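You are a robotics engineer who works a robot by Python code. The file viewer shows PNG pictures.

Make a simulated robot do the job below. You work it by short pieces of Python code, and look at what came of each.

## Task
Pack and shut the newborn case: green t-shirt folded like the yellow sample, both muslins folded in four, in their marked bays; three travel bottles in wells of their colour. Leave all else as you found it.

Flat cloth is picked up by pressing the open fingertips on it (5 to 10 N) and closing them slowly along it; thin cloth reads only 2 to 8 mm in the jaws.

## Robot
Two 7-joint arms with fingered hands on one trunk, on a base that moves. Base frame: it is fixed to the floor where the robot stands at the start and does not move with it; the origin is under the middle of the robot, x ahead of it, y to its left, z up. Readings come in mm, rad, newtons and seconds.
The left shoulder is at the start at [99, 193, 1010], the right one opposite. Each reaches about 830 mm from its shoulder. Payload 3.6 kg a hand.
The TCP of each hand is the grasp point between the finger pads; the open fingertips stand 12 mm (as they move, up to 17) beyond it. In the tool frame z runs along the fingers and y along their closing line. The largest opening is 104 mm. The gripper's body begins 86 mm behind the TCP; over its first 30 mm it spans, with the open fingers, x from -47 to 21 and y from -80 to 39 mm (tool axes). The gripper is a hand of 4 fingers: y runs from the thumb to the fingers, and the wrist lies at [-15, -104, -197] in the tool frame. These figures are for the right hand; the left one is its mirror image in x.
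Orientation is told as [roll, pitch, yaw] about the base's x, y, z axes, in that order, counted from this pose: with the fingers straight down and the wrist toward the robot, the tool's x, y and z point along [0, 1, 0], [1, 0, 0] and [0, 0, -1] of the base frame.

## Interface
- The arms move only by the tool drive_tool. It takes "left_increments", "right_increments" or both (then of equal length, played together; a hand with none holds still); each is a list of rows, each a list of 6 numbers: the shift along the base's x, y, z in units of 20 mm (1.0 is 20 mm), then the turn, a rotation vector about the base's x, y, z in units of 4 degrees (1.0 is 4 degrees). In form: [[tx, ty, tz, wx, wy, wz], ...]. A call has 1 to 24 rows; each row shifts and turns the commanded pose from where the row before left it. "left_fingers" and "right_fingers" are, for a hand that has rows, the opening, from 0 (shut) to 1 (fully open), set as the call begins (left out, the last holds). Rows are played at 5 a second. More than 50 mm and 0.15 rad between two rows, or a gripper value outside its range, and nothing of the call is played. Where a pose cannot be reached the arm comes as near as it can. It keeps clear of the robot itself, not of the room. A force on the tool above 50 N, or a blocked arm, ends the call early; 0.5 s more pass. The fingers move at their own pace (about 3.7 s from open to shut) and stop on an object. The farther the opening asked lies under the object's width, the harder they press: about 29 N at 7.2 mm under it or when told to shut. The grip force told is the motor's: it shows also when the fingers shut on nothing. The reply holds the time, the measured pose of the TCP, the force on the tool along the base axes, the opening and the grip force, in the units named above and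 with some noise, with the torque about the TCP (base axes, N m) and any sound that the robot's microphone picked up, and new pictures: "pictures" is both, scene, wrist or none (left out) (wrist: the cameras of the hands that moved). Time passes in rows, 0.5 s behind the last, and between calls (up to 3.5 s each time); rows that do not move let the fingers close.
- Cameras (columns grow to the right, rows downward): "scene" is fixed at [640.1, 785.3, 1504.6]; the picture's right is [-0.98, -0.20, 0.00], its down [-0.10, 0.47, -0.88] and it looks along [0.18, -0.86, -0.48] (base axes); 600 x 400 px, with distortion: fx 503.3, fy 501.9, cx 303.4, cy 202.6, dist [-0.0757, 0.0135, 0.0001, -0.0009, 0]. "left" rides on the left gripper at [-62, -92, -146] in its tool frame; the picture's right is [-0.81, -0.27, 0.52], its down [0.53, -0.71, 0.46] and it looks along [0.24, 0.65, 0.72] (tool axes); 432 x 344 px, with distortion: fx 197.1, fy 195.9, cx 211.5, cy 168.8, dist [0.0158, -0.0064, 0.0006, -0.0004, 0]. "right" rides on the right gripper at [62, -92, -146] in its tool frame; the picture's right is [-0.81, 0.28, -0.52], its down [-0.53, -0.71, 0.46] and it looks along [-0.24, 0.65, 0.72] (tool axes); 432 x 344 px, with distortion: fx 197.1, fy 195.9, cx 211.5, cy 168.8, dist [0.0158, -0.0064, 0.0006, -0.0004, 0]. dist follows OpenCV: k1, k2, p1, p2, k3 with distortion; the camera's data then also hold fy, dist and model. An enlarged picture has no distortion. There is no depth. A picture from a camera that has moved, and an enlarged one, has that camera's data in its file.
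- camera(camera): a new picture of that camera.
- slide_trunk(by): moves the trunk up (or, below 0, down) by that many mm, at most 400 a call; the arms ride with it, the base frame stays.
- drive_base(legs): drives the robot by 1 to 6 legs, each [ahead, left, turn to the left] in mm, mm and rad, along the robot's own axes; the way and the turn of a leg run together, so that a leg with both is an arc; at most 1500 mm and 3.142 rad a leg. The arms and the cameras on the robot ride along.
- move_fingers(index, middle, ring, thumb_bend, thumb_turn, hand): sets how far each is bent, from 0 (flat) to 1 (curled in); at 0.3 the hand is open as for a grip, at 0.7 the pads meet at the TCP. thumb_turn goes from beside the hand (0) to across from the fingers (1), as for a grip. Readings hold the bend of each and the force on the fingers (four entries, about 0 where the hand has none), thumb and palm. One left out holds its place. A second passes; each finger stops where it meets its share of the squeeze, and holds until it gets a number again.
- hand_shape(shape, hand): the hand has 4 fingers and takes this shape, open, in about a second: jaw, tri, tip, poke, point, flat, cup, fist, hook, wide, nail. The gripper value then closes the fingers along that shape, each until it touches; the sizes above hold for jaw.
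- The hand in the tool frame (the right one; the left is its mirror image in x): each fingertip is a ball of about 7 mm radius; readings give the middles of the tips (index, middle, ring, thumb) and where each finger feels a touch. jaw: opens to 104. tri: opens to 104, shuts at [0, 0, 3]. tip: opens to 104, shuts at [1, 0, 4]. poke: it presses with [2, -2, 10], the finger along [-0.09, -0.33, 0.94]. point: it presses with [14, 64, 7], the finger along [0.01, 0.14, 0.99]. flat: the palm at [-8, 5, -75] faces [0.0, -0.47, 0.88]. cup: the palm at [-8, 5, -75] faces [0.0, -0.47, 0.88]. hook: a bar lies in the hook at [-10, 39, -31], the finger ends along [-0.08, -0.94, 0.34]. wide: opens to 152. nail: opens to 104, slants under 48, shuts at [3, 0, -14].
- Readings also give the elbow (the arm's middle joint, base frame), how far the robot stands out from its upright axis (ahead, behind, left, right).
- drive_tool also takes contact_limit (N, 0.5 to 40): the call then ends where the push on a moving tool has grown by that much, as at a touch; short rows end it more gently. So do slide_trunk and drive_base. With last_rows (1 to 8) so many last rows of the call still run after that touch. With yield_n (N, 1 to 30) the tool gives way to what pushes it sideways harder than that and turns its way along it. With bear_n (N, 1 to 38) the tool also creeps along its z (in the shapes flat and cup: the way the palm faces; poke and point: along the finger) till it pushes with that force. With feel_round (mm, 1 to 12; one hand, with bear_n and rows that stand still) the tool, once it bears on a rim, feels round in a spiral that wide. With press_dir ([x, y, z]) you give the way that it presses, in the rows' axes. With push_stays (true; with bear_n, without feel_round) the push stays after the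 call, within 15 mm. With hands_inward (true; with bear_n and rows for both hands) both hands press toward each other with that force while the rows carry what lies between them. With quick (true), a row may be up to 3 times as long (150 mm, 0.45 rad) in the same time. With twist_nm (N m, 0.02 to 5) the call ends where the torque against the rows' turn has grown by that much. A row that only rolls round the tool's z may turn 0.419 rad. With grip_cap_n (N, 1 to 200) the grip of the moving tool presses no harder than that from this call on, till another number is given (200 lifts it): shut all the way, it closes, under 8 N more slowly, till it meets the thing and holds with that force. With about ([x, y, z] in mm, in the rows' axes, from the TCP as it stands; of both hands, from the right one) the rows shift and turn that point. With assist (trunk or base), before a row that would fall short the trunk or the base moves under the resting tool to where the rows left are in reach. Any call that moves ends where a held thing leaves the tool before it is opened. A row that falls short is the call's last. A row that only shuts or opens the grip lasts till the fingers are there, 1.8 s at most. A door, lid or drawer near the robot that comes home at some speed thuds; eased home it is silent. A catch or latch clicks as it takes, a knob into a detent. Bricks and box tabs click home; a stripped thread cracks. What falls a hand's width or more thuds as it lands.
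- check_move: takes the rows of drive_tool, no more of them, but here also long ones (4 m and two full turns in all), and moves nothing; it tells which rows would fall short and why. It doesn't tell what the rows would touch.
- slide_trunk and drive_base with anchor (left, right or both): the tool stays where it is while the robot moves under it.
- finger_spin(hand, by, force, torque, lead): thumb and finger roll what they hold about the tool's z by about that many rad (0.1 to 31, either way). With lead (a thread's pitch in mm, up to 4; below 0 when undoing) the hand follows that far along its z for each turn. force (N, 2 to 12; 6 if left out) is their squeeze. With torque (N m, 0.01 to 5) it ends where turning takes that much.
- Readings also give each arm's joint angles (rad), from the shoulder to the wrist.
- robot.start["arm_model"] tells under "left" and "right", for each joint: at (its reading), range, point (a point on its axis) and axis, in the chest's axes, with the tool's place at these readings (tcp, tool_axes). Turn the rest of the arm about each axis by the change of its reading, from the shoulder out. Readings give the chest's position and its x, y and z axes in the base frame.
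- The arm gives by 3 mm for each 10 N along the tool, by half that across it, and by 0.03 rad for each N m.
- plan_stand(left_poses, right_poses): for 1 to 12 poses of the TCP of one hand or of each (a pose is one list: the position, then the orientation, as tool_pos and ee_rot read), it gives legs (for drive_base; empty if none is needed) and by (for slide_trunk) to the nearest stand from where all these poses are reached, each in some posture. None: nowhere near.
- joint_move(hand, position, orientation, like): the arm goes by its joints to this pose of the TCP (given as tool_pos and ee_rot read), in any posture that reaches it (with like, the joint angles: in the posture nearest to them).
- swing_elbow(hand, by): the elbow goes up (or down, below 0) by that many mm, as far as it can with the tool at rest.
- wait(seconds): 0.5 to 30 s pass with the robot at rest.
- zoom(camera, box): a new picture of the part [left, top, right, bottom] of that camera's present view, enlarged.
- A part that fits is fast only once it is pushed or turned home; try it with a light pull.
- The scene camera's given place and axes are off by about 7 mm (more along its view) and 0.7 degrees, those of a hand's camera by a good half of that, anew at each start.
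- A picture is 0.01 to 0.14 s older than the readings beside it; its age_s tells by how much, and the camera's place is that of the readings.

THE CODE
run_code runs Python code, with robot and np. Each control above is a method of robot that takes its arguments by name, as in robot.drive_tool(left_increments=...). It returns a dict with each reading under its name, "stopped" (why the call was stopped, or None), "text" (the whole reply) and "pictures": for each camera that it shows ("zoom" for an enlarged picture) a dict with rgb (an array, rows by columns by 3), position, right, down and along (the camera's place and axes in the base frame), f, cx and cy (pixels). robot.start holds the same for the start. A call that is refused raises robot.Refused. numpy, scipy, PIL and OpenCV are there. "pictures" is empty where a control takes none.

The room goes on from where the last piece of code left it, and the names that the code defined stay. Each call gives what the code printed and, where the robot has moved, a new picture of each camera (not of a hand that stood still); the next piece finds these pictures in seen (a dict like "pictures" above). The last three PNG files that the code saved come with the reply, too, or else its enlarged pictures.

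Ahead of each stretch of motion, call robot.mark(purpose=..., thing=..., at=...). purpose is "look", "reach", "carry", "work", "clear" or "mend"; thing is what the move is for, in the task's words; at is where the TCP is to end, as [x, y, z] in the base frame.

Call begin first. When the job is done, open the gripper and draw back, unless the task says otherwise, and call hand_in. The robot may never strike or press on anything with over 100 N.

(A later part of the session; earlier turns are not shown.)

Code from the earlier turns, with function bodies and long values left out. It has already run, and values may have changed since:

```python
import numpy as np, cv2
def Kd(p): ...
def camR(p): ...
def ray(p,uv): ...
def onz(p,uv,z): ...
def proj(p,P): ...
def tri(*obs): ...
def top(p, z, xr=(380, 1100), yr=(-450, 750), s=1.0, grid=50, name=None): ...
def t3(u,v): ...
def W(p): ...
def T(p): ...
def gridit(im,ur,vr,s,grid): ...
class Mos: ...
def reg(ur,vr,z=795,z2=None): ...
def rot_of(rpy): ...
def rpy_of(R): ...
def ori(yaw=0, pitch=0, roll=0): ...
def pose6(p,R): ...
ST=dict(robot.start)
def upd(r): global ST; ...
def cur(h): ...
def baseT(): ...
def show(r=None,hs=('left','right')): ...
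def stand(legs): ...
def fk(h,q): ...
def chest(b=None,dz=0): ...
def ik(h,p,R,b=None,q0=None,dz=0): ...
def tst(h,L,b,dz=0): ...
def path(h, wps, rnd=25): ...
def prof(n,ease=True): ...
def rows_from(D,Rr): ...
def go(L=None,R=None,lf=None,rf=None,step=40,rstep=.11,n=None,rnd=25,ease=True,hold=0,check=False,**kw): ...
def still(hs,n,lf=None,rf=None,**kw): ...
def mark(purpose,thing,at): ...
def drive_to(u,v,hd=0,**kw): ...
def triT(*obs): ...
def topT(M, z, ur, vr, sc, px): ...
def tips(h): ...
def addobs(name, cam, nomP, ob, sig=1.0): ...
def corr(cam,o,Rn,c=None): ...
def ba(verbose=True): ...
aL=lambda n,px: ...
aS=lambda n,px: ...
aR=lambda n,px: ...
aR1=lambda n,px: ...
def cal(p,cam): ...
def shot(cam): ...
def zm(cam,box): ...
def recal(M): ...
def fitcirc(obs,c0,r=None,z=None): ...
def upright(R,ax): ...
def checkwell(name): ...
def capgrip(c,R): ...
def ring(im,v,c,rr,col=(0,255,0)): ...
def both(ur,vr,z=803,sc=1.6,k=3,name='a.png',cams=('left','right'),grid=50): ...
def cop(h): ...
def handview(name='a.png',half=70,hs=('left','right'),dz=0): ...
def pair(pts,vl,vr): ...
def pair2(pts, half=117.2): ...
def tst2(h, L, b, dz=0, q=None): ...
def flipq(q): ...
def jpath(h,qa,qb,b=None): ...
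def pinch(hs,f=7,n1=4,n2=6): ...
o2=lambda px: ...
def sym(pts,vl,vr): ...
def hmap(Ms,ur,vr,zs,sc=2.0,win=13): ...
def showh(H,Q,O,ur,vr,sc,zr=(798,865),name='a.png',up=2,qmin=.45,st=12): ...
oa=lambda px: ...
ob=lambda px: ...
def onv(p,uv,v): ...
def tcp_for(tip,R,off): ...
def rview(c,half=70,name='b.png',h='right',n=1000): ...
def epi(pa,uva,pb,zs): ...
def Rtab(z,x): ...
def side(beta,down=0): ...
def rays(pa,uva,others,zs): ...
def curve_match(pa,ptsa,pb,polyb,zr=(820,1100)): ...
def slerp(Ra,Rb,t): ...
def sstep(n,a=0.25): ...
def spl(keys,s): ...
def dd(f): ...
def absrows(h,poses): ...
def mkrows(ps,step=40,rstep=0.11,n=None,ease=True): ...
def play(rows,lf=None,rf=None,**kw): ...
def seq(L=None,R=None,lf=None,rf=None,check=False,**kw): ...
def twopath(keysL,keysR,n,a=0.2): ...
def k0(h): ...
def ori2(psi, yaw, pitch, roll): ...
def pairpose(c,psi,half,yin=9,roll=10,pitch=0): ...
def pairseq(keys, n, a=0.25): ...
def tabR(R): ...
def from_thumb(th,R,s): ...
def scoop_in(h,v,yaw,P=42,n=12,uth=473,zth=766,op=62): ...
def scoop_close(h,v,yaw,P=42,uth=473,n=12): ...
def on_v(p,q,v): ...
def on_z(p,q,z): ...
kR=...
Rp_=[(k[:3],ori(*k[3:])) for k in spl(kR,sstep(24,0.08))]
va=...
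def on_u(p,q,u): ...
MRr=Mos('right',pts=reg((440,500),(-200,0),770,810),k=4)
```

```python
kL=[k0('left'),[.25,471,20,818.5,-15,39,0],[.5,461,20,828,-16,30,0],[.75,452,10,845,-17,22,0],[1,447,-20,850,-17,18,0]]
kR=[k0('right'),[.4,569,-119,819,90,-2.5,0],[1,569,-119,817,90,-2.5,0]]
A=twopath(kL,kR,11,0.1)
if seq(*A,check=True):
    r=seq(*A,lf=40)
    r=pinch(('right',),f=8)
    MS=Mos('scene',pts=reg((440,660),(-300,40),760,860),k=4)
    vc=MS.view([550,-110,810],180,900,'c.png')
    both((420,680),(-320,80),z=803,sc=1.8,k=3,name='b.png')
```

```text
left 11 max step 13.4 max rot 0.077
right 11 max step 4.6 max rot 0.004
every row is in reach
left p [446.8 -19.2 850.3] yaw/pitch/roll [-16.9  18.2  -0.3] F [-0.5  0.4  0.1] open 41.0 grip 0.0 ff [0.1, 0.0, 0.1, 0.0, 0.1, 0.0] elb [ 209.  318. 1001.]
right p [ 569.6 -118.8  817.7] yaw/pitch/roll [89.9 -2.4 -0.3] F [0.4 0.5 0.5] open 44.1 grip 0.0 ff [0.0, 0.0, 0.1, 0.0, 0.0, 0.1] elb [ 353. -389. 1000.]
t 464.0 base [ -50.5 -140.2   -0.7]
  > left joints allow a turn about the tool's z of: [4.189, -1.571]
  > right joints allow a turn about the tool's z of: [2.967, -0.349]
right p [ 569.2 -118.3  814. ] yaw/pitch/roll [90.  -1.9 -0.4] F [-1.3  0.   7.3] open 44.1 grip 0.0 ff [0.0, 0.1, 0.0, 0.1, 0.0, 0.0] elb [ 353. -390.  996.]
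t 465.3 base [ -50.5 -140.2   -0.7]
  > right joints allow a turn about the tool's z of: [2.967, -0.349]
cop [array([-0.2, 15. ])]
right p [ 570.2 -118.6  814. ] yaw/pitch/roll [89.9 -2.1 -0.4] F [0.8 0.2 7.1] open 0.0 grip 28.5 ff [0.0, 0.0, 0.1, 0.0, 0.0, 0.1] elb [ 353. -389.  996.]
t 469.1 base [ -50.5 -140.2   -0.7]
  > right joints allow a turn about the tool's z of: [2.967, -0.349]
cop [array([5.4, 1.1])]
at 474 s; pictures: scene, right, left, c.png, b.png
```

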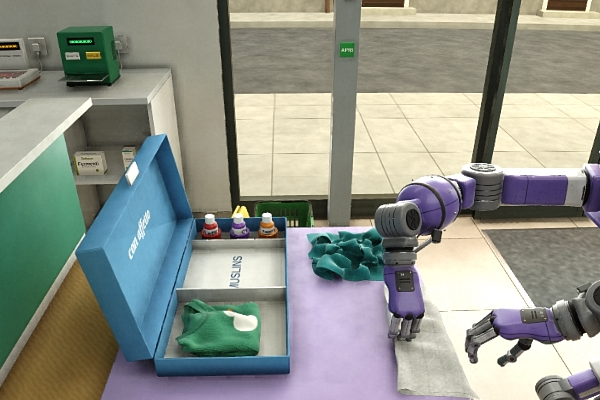

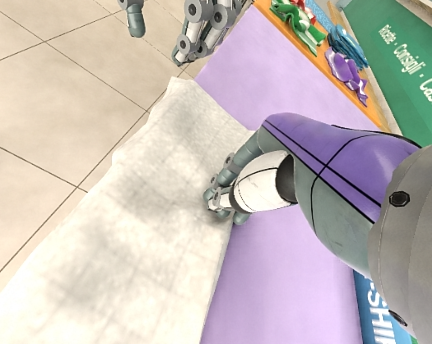

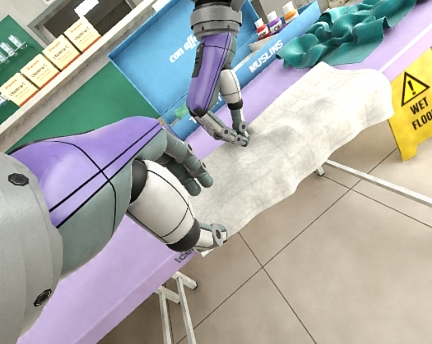

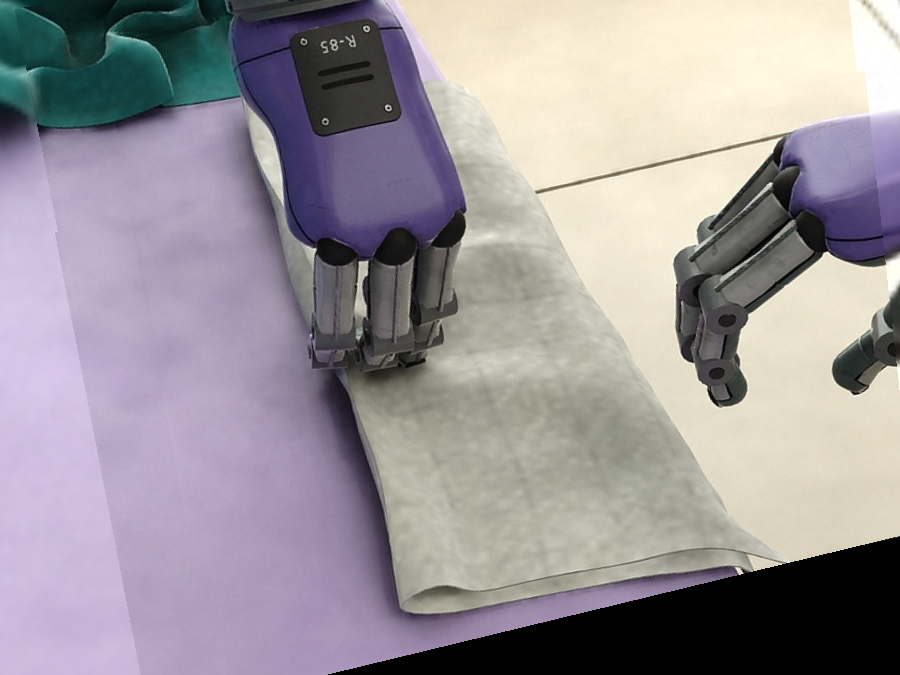

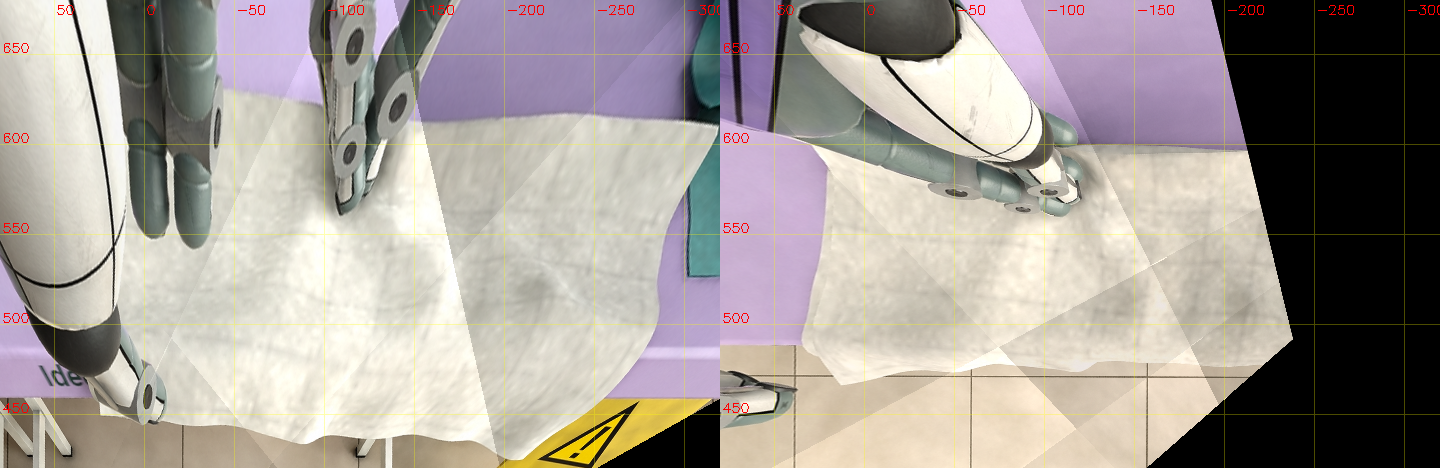

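```python
MLl=Mos('left',pts=reg((530,620),(-170,-70),800,840),k=6)
va=MLl.view([570,-119,810],45,800,'a.png')
handview('b.png',45,('right',))
print(tips('right').round(1))
MS=Mos('scene',pts=reg((440,660),(-320,40),760,860),k=4)
MS.top(803,(440,660),(-340,60),2.4,50,'c.png')
```

```text
[[ 564.4 -112.9  809.8]
 [ 579.6 -119.4  810.2]
 [ 598.8 -118.5  813.9]
 [ 570.  -116.2  811.8]]
at 478 s; pictures: a.png, b.png, c.png
```

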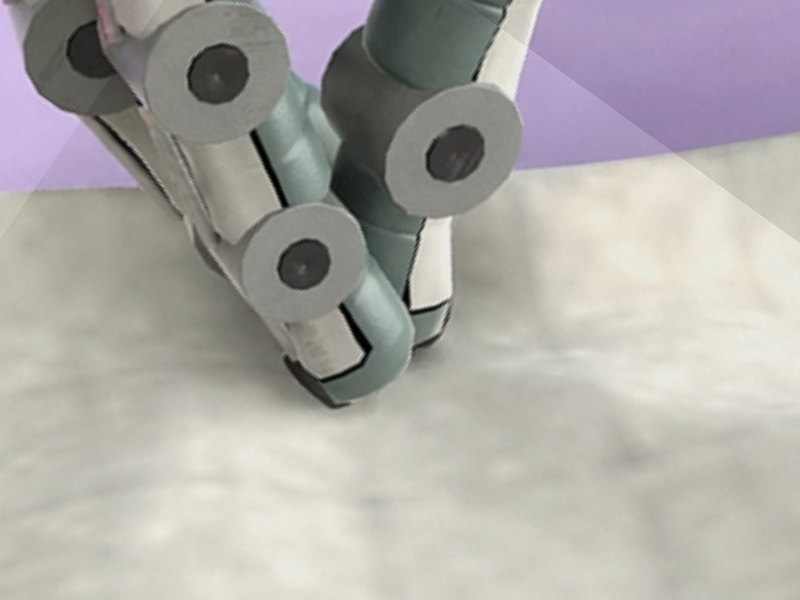

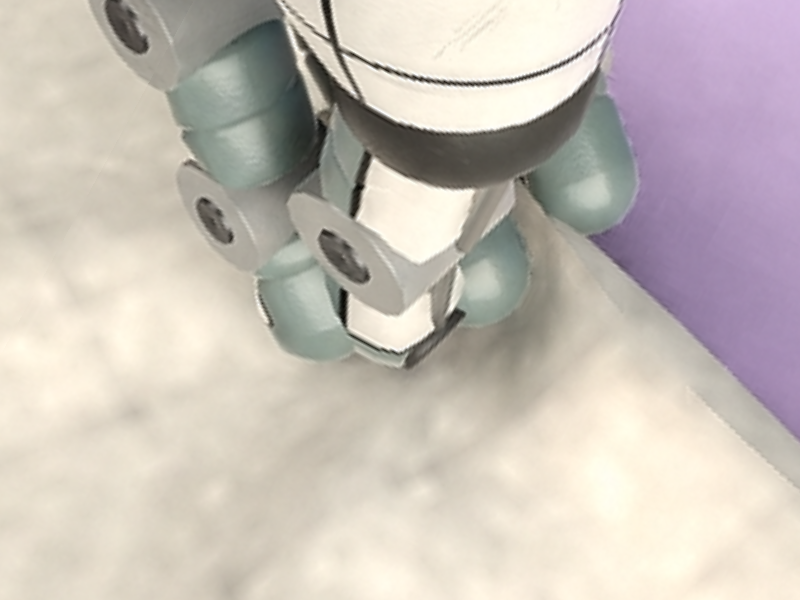

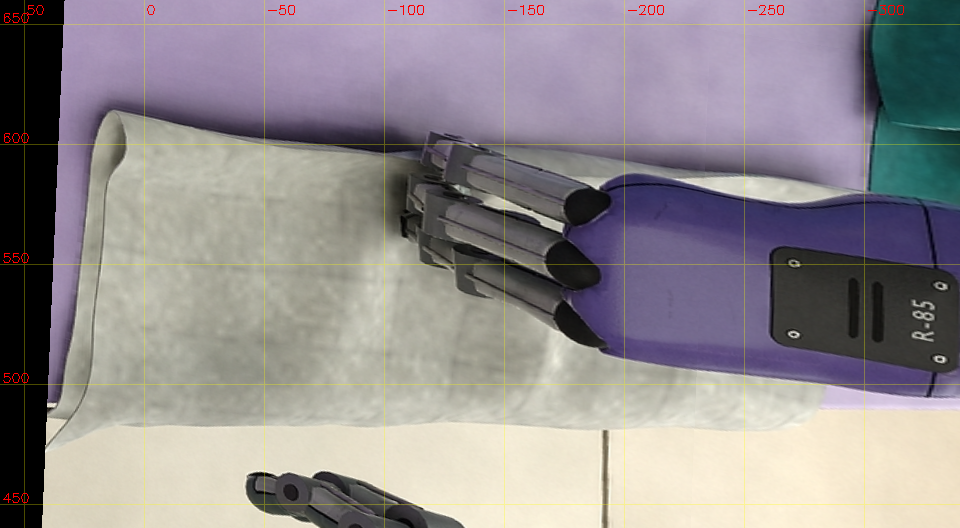

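```python
mark('mend','white muslin',[571,-138,814])
kR=[k0('right'),[.2,570,-119,828,89,-1,0],[.7,571,-137,830,85,1,0],[1,571,-138,818,84,1,0]]
Rp_=[(k[:3],ori(*k[3:])) for k in spl(kR,sstep(10,0.1))]
r=seq(None,Rp_[:2]); r=seq(None,Rp_[2:],rf=48)
r=still(('right',),4,bear_n=8)
print(cop('right'),tips('right').round(1))
both((420,680),(-320,80),z=803,sc=1.8,k=3,name='b.png')
```

```text
right p [ 569.4 -119.6  823.3] yaw/pitch/roll [89.1 -1.7 -0.1] F [0.3 0.4 0.1] open 0.0 grip 29.1 ff [0.1, 0.0, 0.0, 0.1, 0.0, 0.0] elb [ 352. -392.  999.]
t 479.2 base [ -50.5 -140.2   -0.7]
  > right joints allow a turn about the tool's z of: [2.967, -0.349]
right p [ 570.5 -138.4  817.9] yaw/pitch/roll [84.1  1.2  0.2] F [0.1 0.3 0. ] open 47.1 grip 0.1 ff [0.0, 0.0, 0.0, 0.0, 0.0, 0.0] elb [ 344. -422.  989.]
t 481.2 base [ -50.5 -140.2   -0.7]
  > right joints allow a turn about the tool's z of: [2.967, -0.524]
right p [ 570.5 -138.2  813.3] yaw/pitch/roll [84.   1.   0.1] F [-0.3 -0.   7.4] open 48.3 grip 0.1 ff [0.0, 0.1, 0.0, 0.0, 0.1, 0.0] elb [ 345. -421.  987.]
t 482.3 base [ -50.5 -140.2   -0.7]
  > right joints allow a turn about the tool's z of: [2.967, -0.524]
[  0.5 -25.9] [[ 567.6 -106.7  809.8]
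 [ 584.9 -108.5  810.1]
 [ 601.4 -109.9  814.5]
 [ 566.5 -170.5  810.6]]
at 482 s; pictures: scene, right, b.png
```

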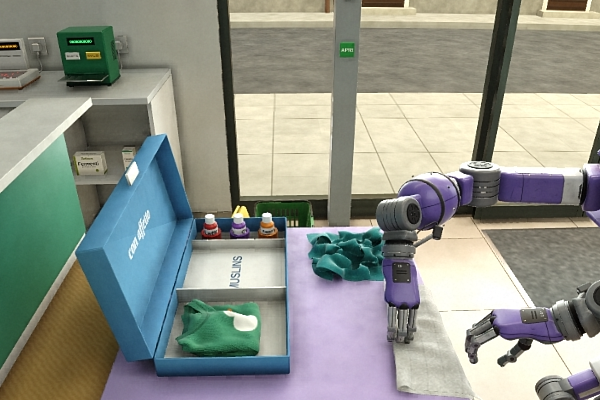

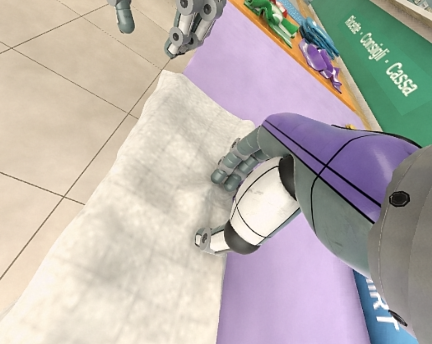

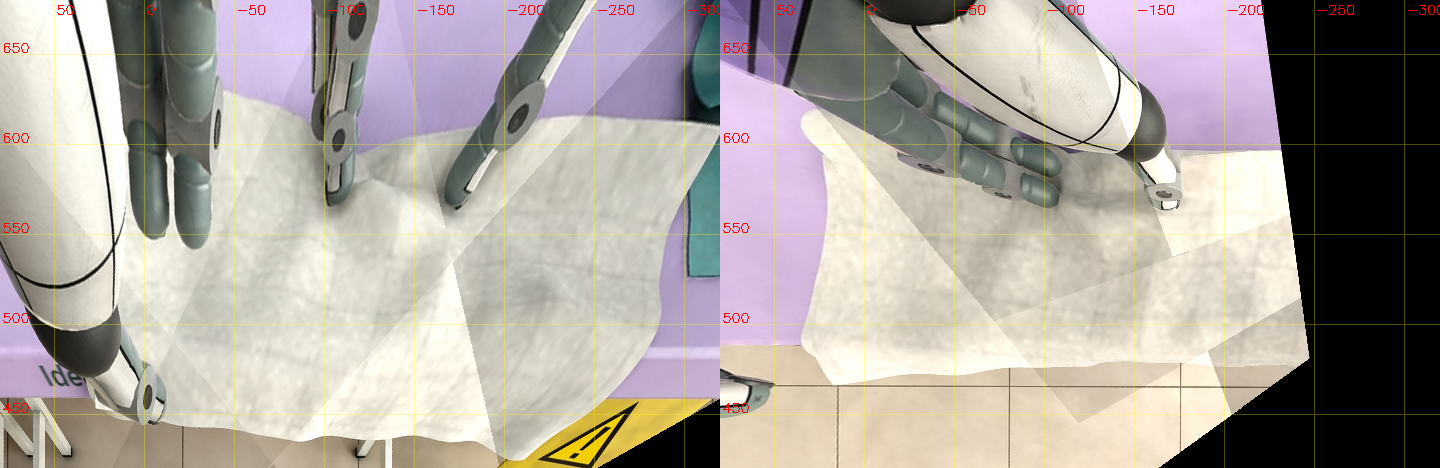

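```python
p0=cur('right')[0]
r=seq(None,[(p0,ori(84,0.3))]*7,rf=0,bear_n=8)
r=still(('right',),3,bear_n=8) if ST['right_opening']>1 else r
print(cop('right'),tips('right').round(1))
both((420,680),(-320,80),z=803,sc=1.8,k=3,name='b.png')
MLl=Mos('left',pts=reg((530,620),(-190,-90),800,840),k=6)
va=MLl.view([570,-138,810],55,800,'a.png')
```

```text
right p [ 570.5 -138.3  814.6] yaw/pitch/roll [84.   0.5 -0.1] F [-0.5 -0.4  8. ] open 1.1 grip 0.1 ff [0.0, 0.1, 0.0, 0.1, 0.1, 0.0] elb [ 345. -420.  988.]
t 484.3 base [ -50.5 -140.2   -0.7]
  > right joints allow a turn about the tool's z of: [2.967, -0.524]
right p [ 571.1 -137.8  813.7] yaw/pitch/roll [84.   0.7 -0.2] F [-0.8 -0.1  8. ] open 0.0 grip 29.2 ff [0.1, 0.0, 0.1, 0.1, 0.0, 0.0] elb [ 345. -420.  987.]
t 485.5 base [ -50.5 -140.2   -0.7]
  > right joints allow a turn about the tool's z of: [2.967, -0.524]
[ -1.8 -11.3] [[ 565.7 -135.4  810.1]
 [ 581.6 -137.9  811.5]
 [ 599.1 -142.1  813.7]
 [ 568.9 -147.4  810.8]]
at 486 s; pictures: scene, right, b.png, a.png
```

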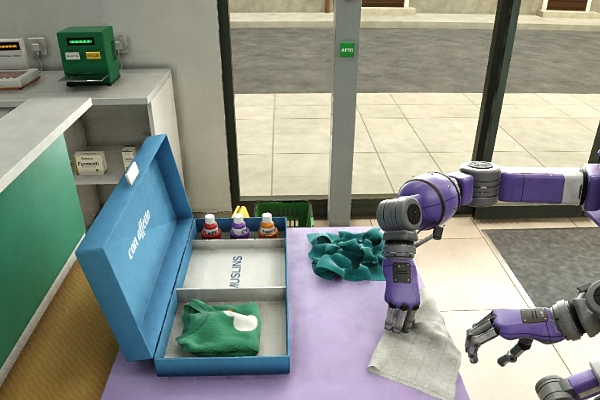

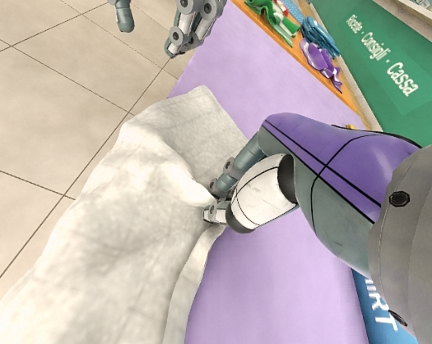

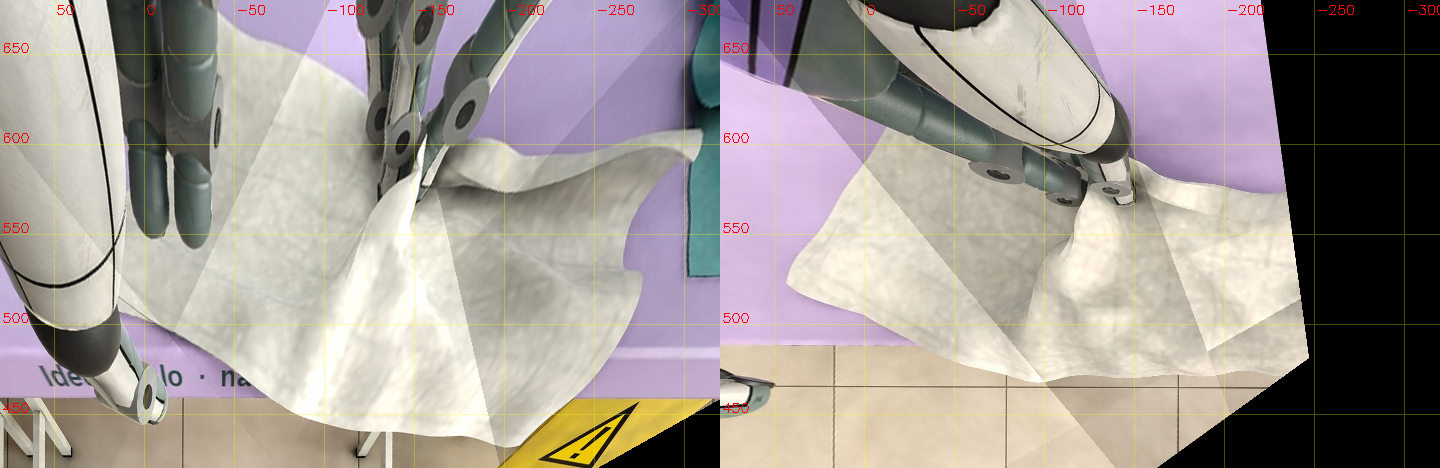

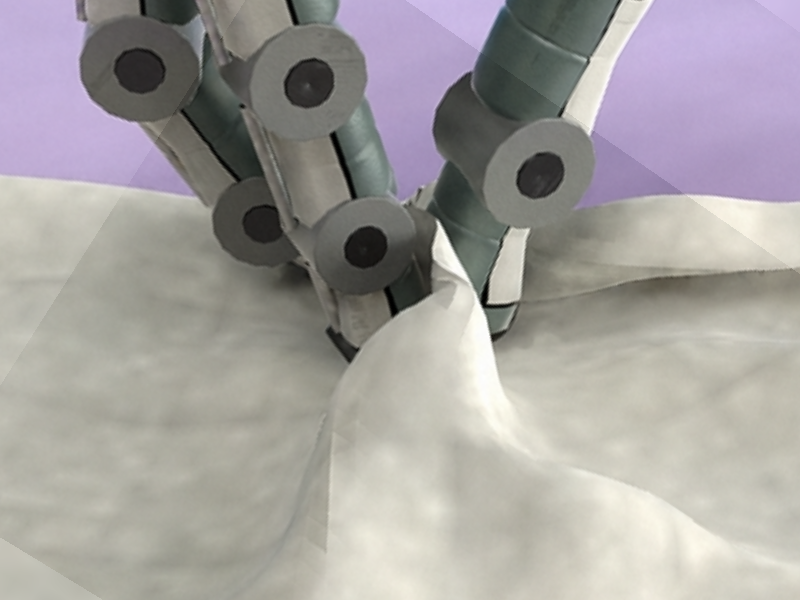

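```python
MLl=Mos('left',pts=reg((440,560),(-300,60),750,830),k=4)
va=MLl.view([480,-110,790],150,1100,'a.png')
MRr=Mos('right',pts=reg((440,640),(-200,60),770,820),k=4)
vb=MRr.view([510,-50,800],120,1000,'b.png')
MS=Mos('scene',pts=reg((440,660),(-320,60),760,860),k=5)
vc=MS.view([540,-100,800],170,1100,'c.png')
```

```text
at 486 s; pictures: a.png, b.png, c.png
```

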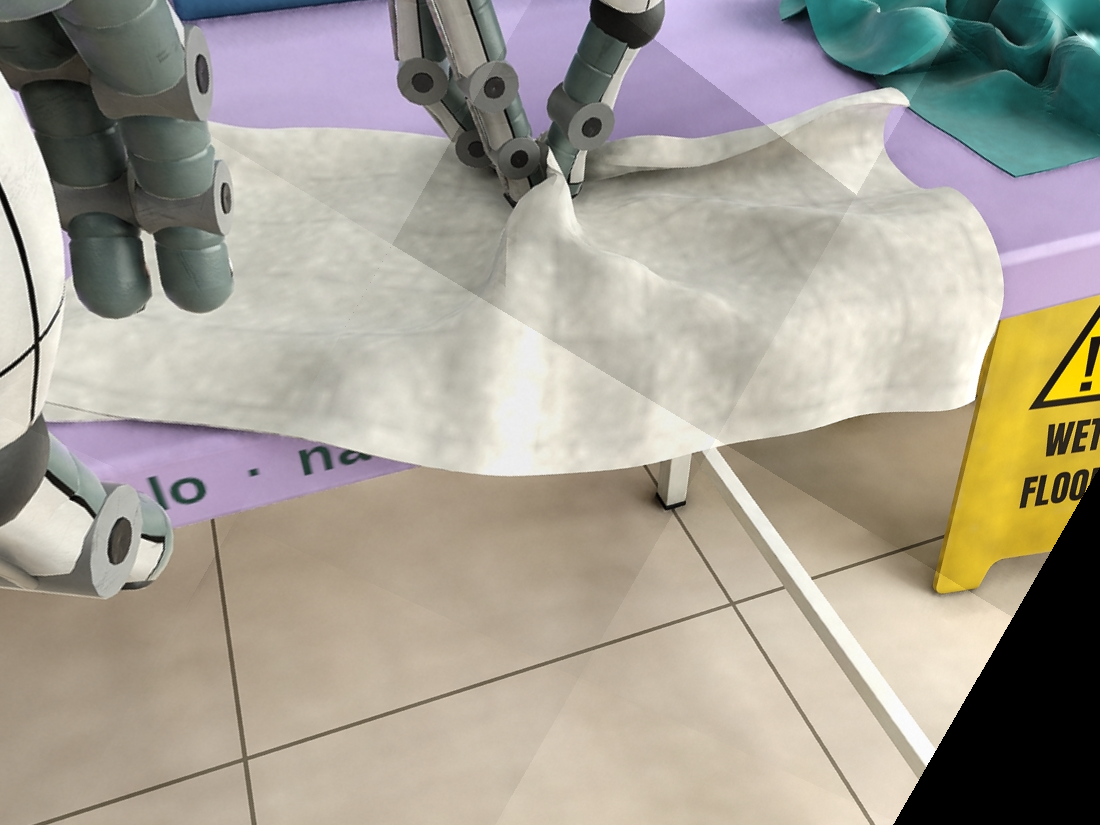

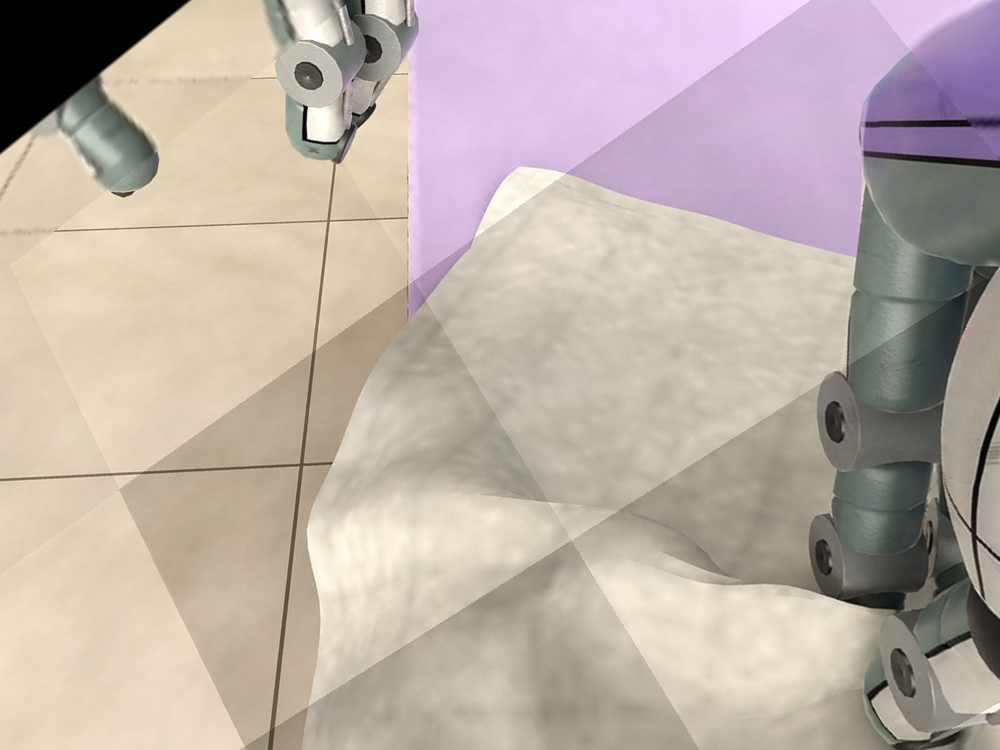

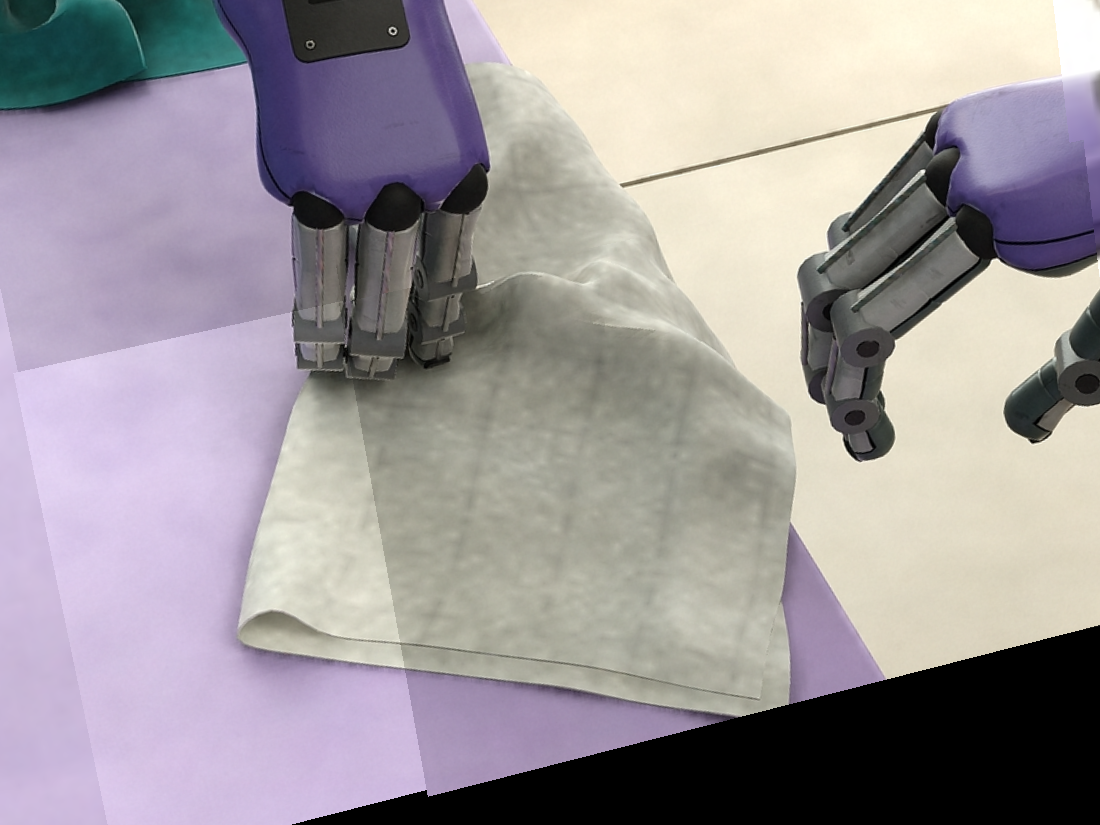

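```python
pa=[(48,402),(120,415),(200,428),(280,436),(350,452),(420,467),(500,476),(600,468),(700,447),(800,430),(880,412),(950,410),(975,400)]
curve_match(va,pa,vb,[(520,168),(490,205),(470,250),(420,308),(375,365),(335,460),(308,520),(320,600),(310,690),(300,750)],zr=(750,815))
print()
curve_match(va,pa[:7],vc,[(760,697),(778,610),(790,525),(795,470),(790,415),(740,370),(680,290)],zr=(750,815))
print('corners',on_z(vc,(760,697),803.5).round(1),on_z(vb,(520,168),801).round(1),on_z(vc,(238,637),803).round(1))
for q in pa[6:]: print(q,[on_u(va,q,u).round(0) for u in (468,474,480)])
```

```text
(48, 402) [510.6  12.6 806.2] 1.0
(120, 415) [504.   -3.2 802.4] 0.6
(200, 428) [493.2 -21.5 801.3] 1.9
(280, 436) [483.4 -39.8 801.1] 1.3
(350, 452) [475.6 -55.2 797.5] 2.5
(420, 467) [470.  -71.1 791.9] 1.9
(500, 476) [466.9 -91.1 784.5] 1.3
(600, 468) [ 466.8 -119.7  777.6] 1.9
(700, 447) [ 457.6 -144.7  785.4] 84.7
(800, 430) [ 443.8 -164.8  796.9] 245.9
(880, 412) [ 431.8 -177.4  808.9] 398.3
(950, 410) [ 421.7 -188.2  814.5] 559.6
(975, 400) [ 422.2 -195.6  815. ] 626.7

(48, 402) [515.1  13.7 802.9] 1.4
(120, 415) [505.7  -2.9 801.1] 1.0
(200, 428) [494.8 -21.3 799.9] 1.3
(280, 436) [484.9 -39.8 799.8] 0.7
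(350, 452) [477.1 -55.3 796.1] 0.3
(420, 467) [470.7 -71.2 791.1] 0.5
(500, 476) [465.6 -90.7 785.9] 0.9
corners [528.5  34.6 803.5] [523.4  45.8 801. ] [658.8 -40.9 803. ]
(500, 476) [array([468., -91., 783.]), array([474., -93., 777.]), array([480., -95., 771.])]
(600, 468) [array([ 468., -120.,  776.]), array([ 474., -123.,  770.]), array([ 480., -126.,  763.])]
(700, 447) [array([ 468., -151.,  774.]), array([ 474., -155.,  767.]), array([ 480., -159.,  761.])]
(800, 430) [array([ 468., -185.,  770.]), array([ 474., -190.,  763.]), array([ 480., -195.,  756.])]
(880, 412) [array([ 468., -214.,  768.]), array([ 474., -220.,  761.]), array([ 480., -226.,  754.])]
(950, 410) [array([ 468., -243.,  760.]), array([ 474., -250.,  753.]), array([ 480., -257.,  746.])]
(975, 400) [array([ 468., -252.,  761.]), array([ 474., -260.,  754.]), array([ 480., -267.,  747.])]
at 486 s; pictures: none, as the robot has not moved
```

```python
mark('reach','white muslin',[478,-101,811])
def thumb_keys(h):
    p0,R0_=cur(h); s0=ST[h+'_opening']/2+7.3
    return p0-s0*tabR(R0_)[:,1]+2.7*tabR(R0_)[:,2], s0
th0,s0=thumb_keys('left'); k=k0('left')
K=spl([[0,*th0,k[4],k[5],s0],[.4,432,-65,800,-20,30,37],[.72,448,-90,768,-20,41,37],[1,473,-99,764,-20,42,37]],sstep(12,0.2))
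Lp_=[(from_thumb(q[:3],ori(q[3],q[4]),q[5]),ori(q[3],q[4])) for q in K]
for p,R in Lp_:
    A=tabR(R); print(p.round(0),(p+37*A[:,1]+3.5*A[:,2]).round(0))
if seq(Lp_,None,check=True):
    r=seq(Lp_,None,lf=60)
    print(tips('left').round(1))
    handview('a.png',70,('left',))
    MRr=Mos('right',pts=reg((440,560),(-160,-40),770,830),k=4)
    vb=MRr.view([495,-105,800],70,800,'b.png')
```

```text
[448. -25. 848.] [482. -36. 857.]
[450. -37. 843.] [485. -48. 853.]
[454. -51. 836.] [488. -63. 848.]
[458. -65. 829.] [491. -76. 842.]
[461. -75. 821.] [493. -87. 836.]
[463. -84. 811.] [494. -96. 829.]
[467. -92. 801.] [ 496. -103.  822.]
[471. -98. 795.] [ 500. -108.  816.]
[ 478. -102.  793.] [ 507. -113.  815.]
[ 487. -106.  791.] [ 515. -116.  813.]
[ 494. -107.  791.] [ 522. -118.  813.]
[ 497. -108.  791.] [ 525. -118.  813.]
left 12 max step 16.9 max rot 0.074
every row is in reach
left p [ 497.  -108.3  790.5] yaw/pitch/roll [-20.   41.7   0.3] F [-0.8  0.3  0.1] open 58.1 grip 0.0 ff [0.0, 0.0, 0.0, 0.0, 0.0, 0.0] elb [258. 259. 907.]
t 489.5 base [ -50.5 -140.2   -0.7]
  > left joints allow a turn about the tool's z of: [5.585, -2.094]
[[ 523.3 -124.8  812.1]
 [ 528.9 -108.2  812. ]
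 [ 531.7  -91.5  814.8]
 [ 471.5  -99.5  762.9]]
at 490 s; pictures: scene, left, a.png, b.png
```

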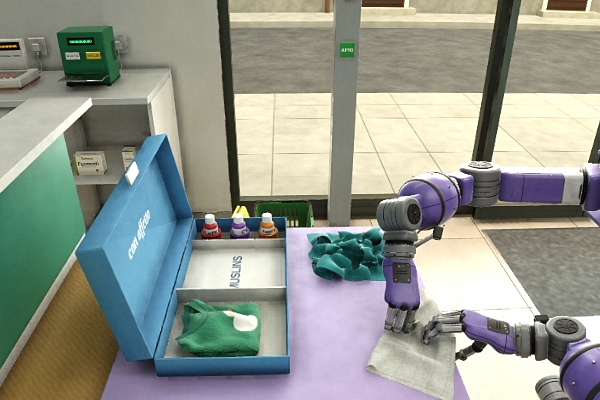

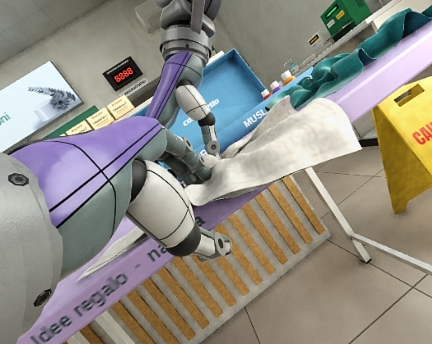

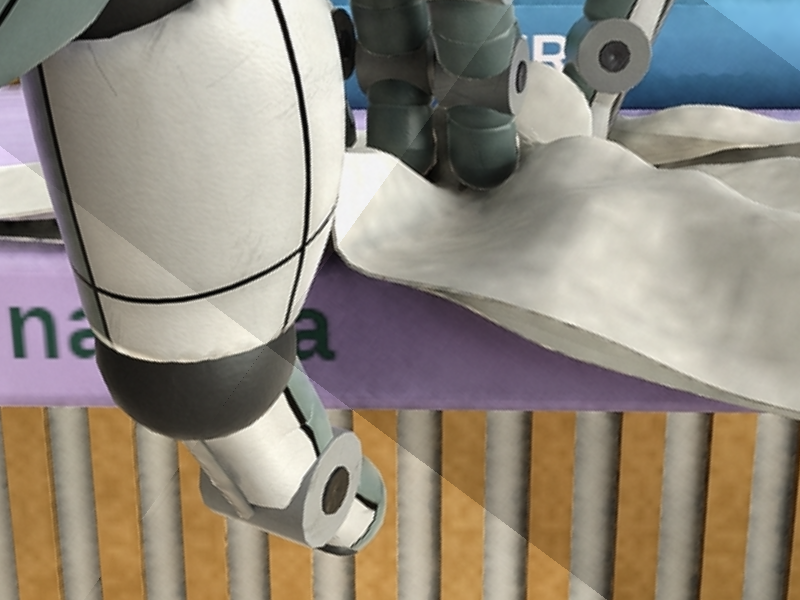

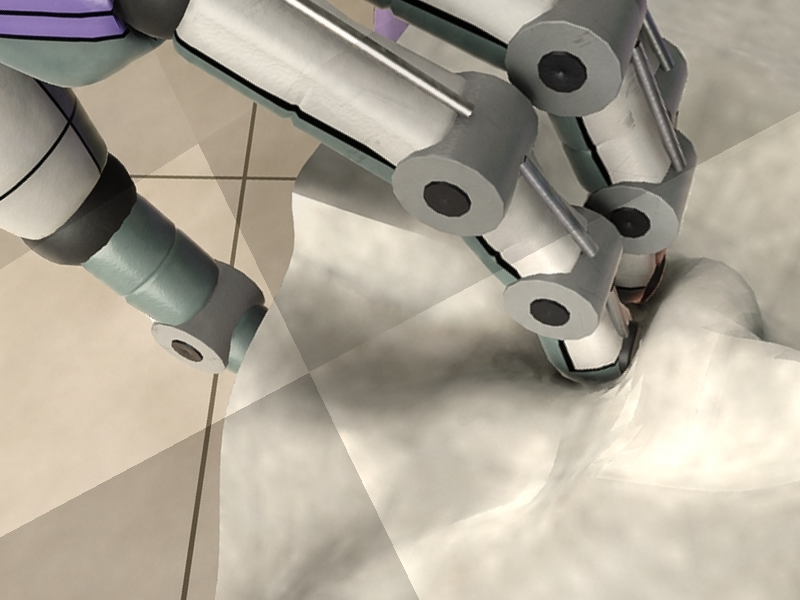

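```python
MLl=Mos('left',pts=reg((455,520),(-160,-50),765,825),k=5)
va=MLl.view([478,-108,795],50,900,'a.png')
MS=Mos('scene',pts=reg((440,560),(-140,40),760,840),k=6)
vc=MS.view([490,-60,800],70,900,'c.png')
```

```text
at 490 s; pictures: a.png, c.png
```

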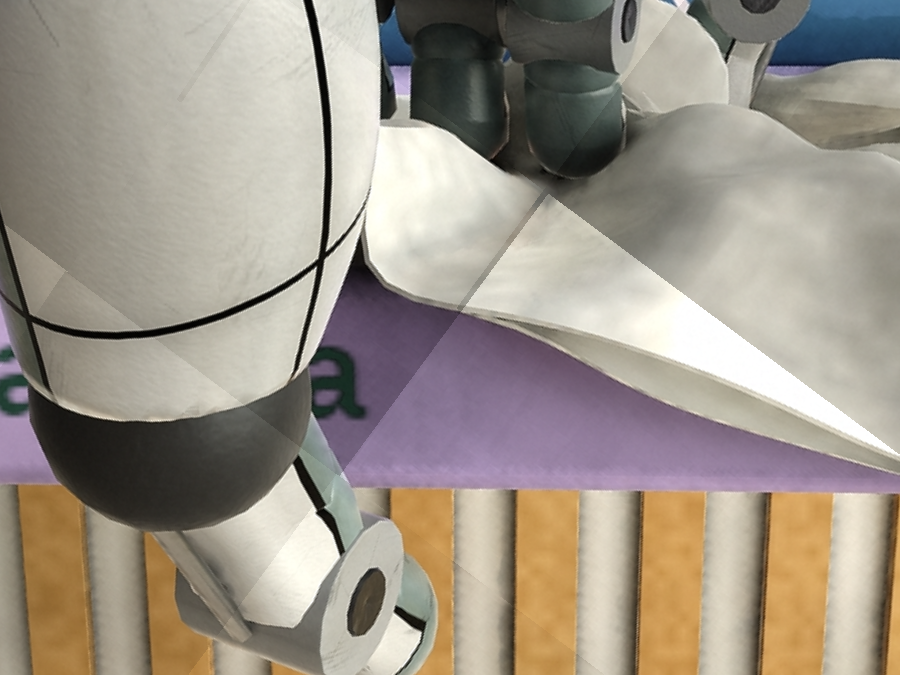

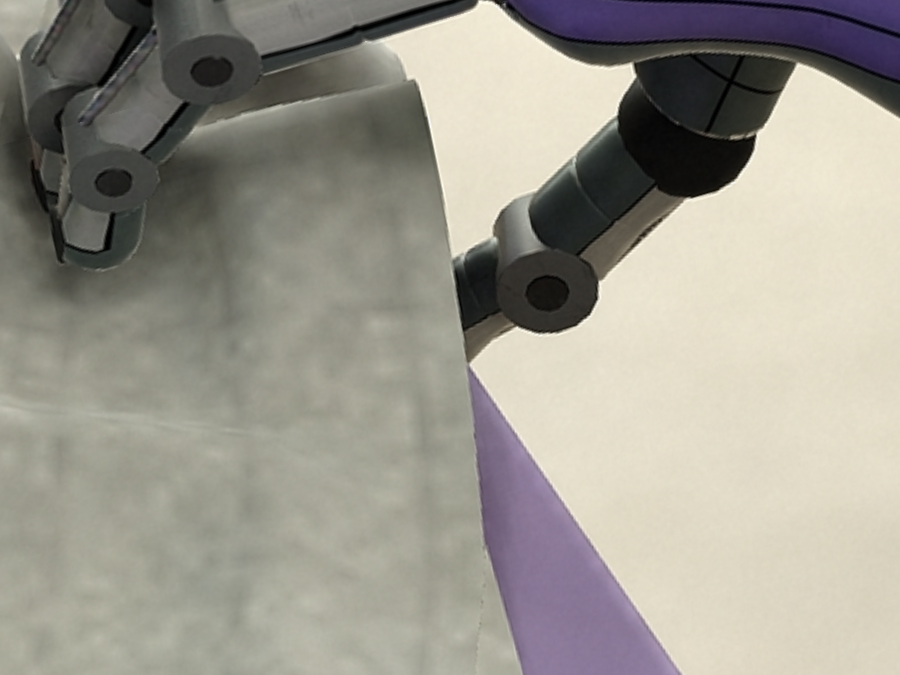

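```python
pl,pr=cur('left')[0],cur('right')[0]
Lp_=[(pl+[0,0,z_],None) for z_ in (3,6,8,8)]
Rp_=[(pr+[-12.3*t,4.4*t,2.5],None) for t in (.15,.45,.8,1)]
r=seq(Lp_,Rp_)
MLl=Mos('left',pts=reg((455,520),(-160,-50),765,825),k=5)
va=MLl.view([478,-108,795],50,900,'a.png')
MS=Mos('scene',pts=reg((440,660),(-140,60),760,840),k=6)
vc=MS.view([510,-40,800],100,900,'c.png')
MRr=Mos('right',pts=reg((440,560),(-160,60),770,830),k=4)
vb=MRr.view([485,-90,800],70,900,'b.png')
```

```text
left p [ 497.5 -108.6  798.1] yaw/pitch/roll [-20.   41.7   0.3] F [-0.4  0.3  0. ] open 58.1 grip 0.1 ff [0.0, 0.0, 0.0, 0.0, 0.0, 0.1] elb [259. 260. 910.]
right p [ 558.8 -133.3  813.9] yaw/pitch/roll [84.   0.7 -0.3] F [ 2.2 -0.3  5.4] open 0.0 grip 28.9 ff [0.0, 0.0, 0.1, 0.0, 0.0, 0.0] elb [ 343. -429.  987.]
t 490.9 base [ -50.5 -140.2   -0.7]
  > left joints allow a turn about the tool's z of: [5.585, -1.92]
  > right joints allow a turn about the tool's z of: [3.142, -0.698]
at 492 s; pictures: scene, right, left, a.png, c.png, b.png
```

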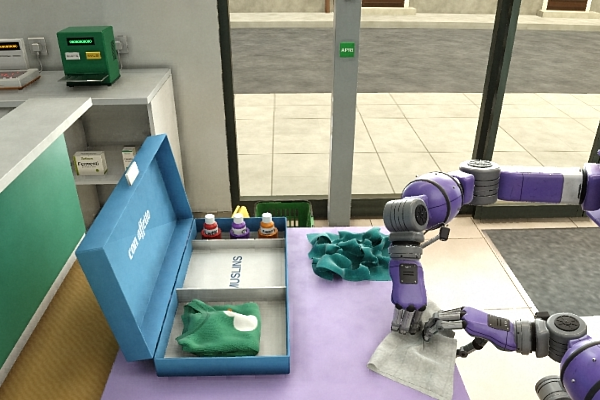

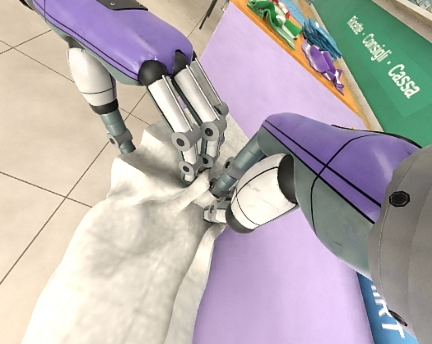

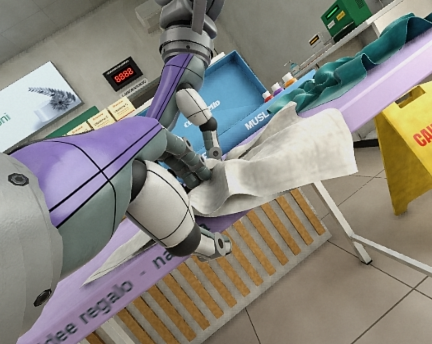

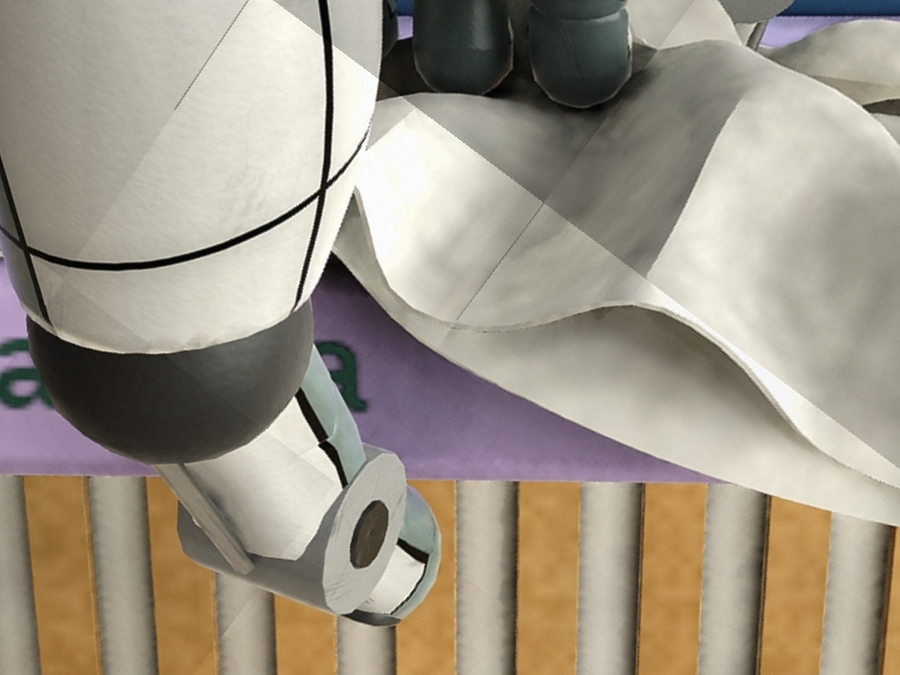

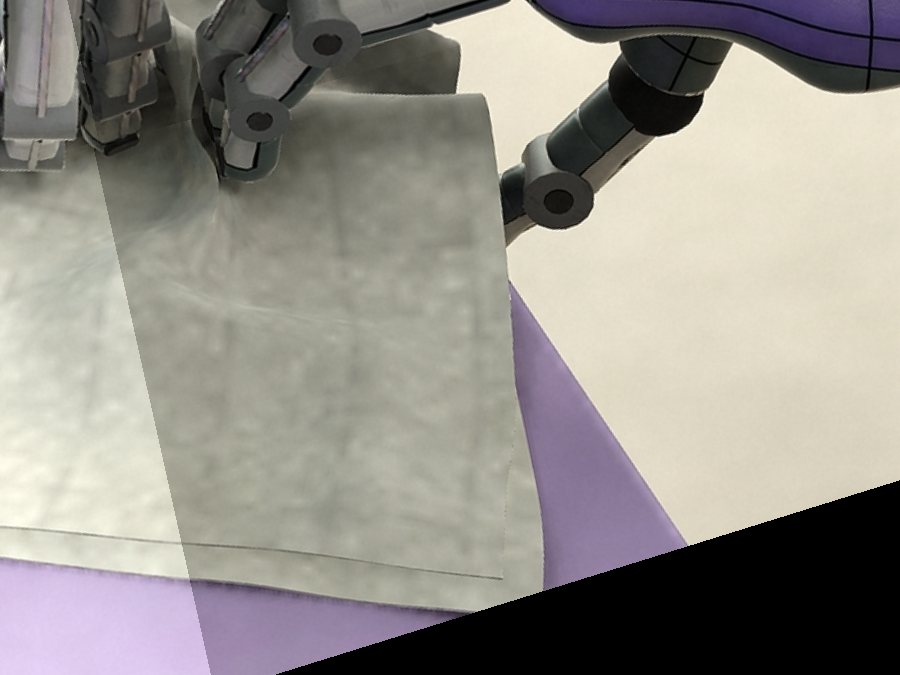

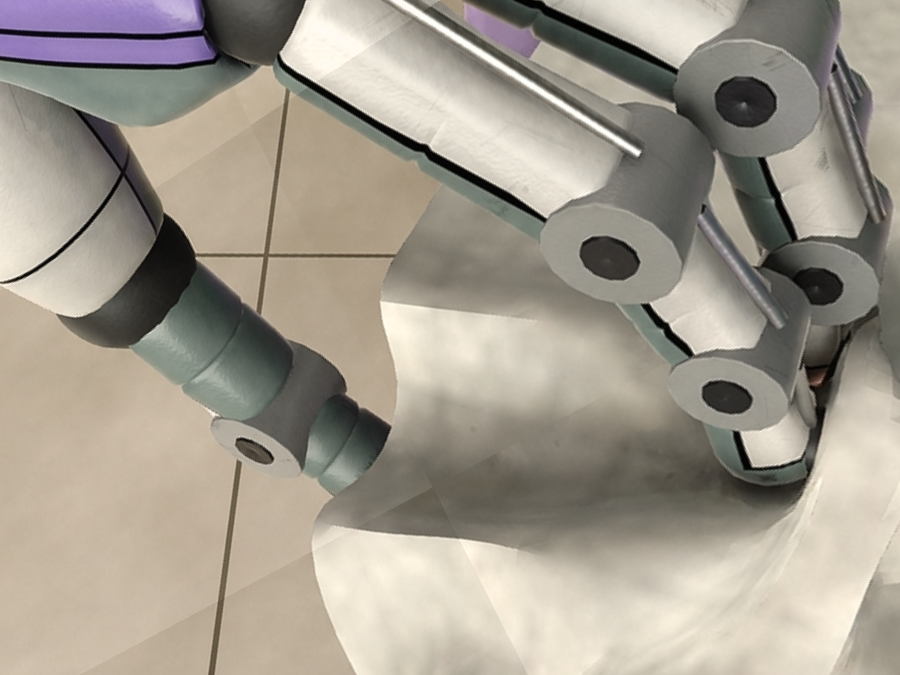

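```python
R_=ori(-20,42); s0=ST['left_opening']/2+7.3
zs=[777,785,792,797,800,802,803,804,804,804,804,804]
us=[474.5,475.5,476,476,476,476,476,476,476,476,476,476]
Lp_=[(from_thumb([us[i],-97,zs[i]],R_,max(7.5,s0-2.7*(i+1.3))),R_) for i in range(12)]
pr=cur('right')[0]
Rp_=[(pr+[0,0,min(4,1.5*(i+1))],None) for i in range(12)]
if seq(Lp_,Rp_,check=True):
    r=seq(Lp_,Rp_,lf=0)
    print(tips('left').round(1))
    handview('a.png',40,('left',))
    MS=Mos('scene',pts=reg((440,660),(-140,60),760,840),k=6)
    vc=MS.view([510,-60,800],100,900,'c.png')
    MRr=Mos('right',pts=reg((440,560),(-160,60),770,830),k=4)
    vb=MRr.view([495,-100,805],70,900,'b.png')
```

```text
left 12 max step 6.3 max rot 0.007
right 12 max step 1.5 max rot 0.0
every row is in reach
left p [480.  -98.1 811.9] yaw/pitch/roll [-20.3  42.4   0. ] F [1.6 0.5 4.3] open 0.0 grip 28.7 ff [0.0, 0.0, 0.0, 0.1, 0.0, 0.0] elb [247. 274. 918.]
right p [ 558.4 -133.8  815.7] yaw/pitch/roll [84.1  0.6  0. ] F [0.5 0.3 0.7] open 0.0 grip 28.6 ff [0.1, 0.0, 0.1, 0.1, 0.0, 0.0] elb [ 343. -428.  987.]
t 494.5 base [ -50.5 -140.2   -0.7]
  > left joints allow a turn about the tool's z of: [2.269, -1.92]
  > right joints allow a turn about the tool's z of: [3.142, -0.698]
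[[ 483.7 -108.4  810.9]
 [ 489.2  -89.   810.4]
 [ 490.2  -72.   811.5]
 [ 476.7  -96.7  803.7]]
at 496 s; pictures: scene, left, a.png, c.png, b.png
```

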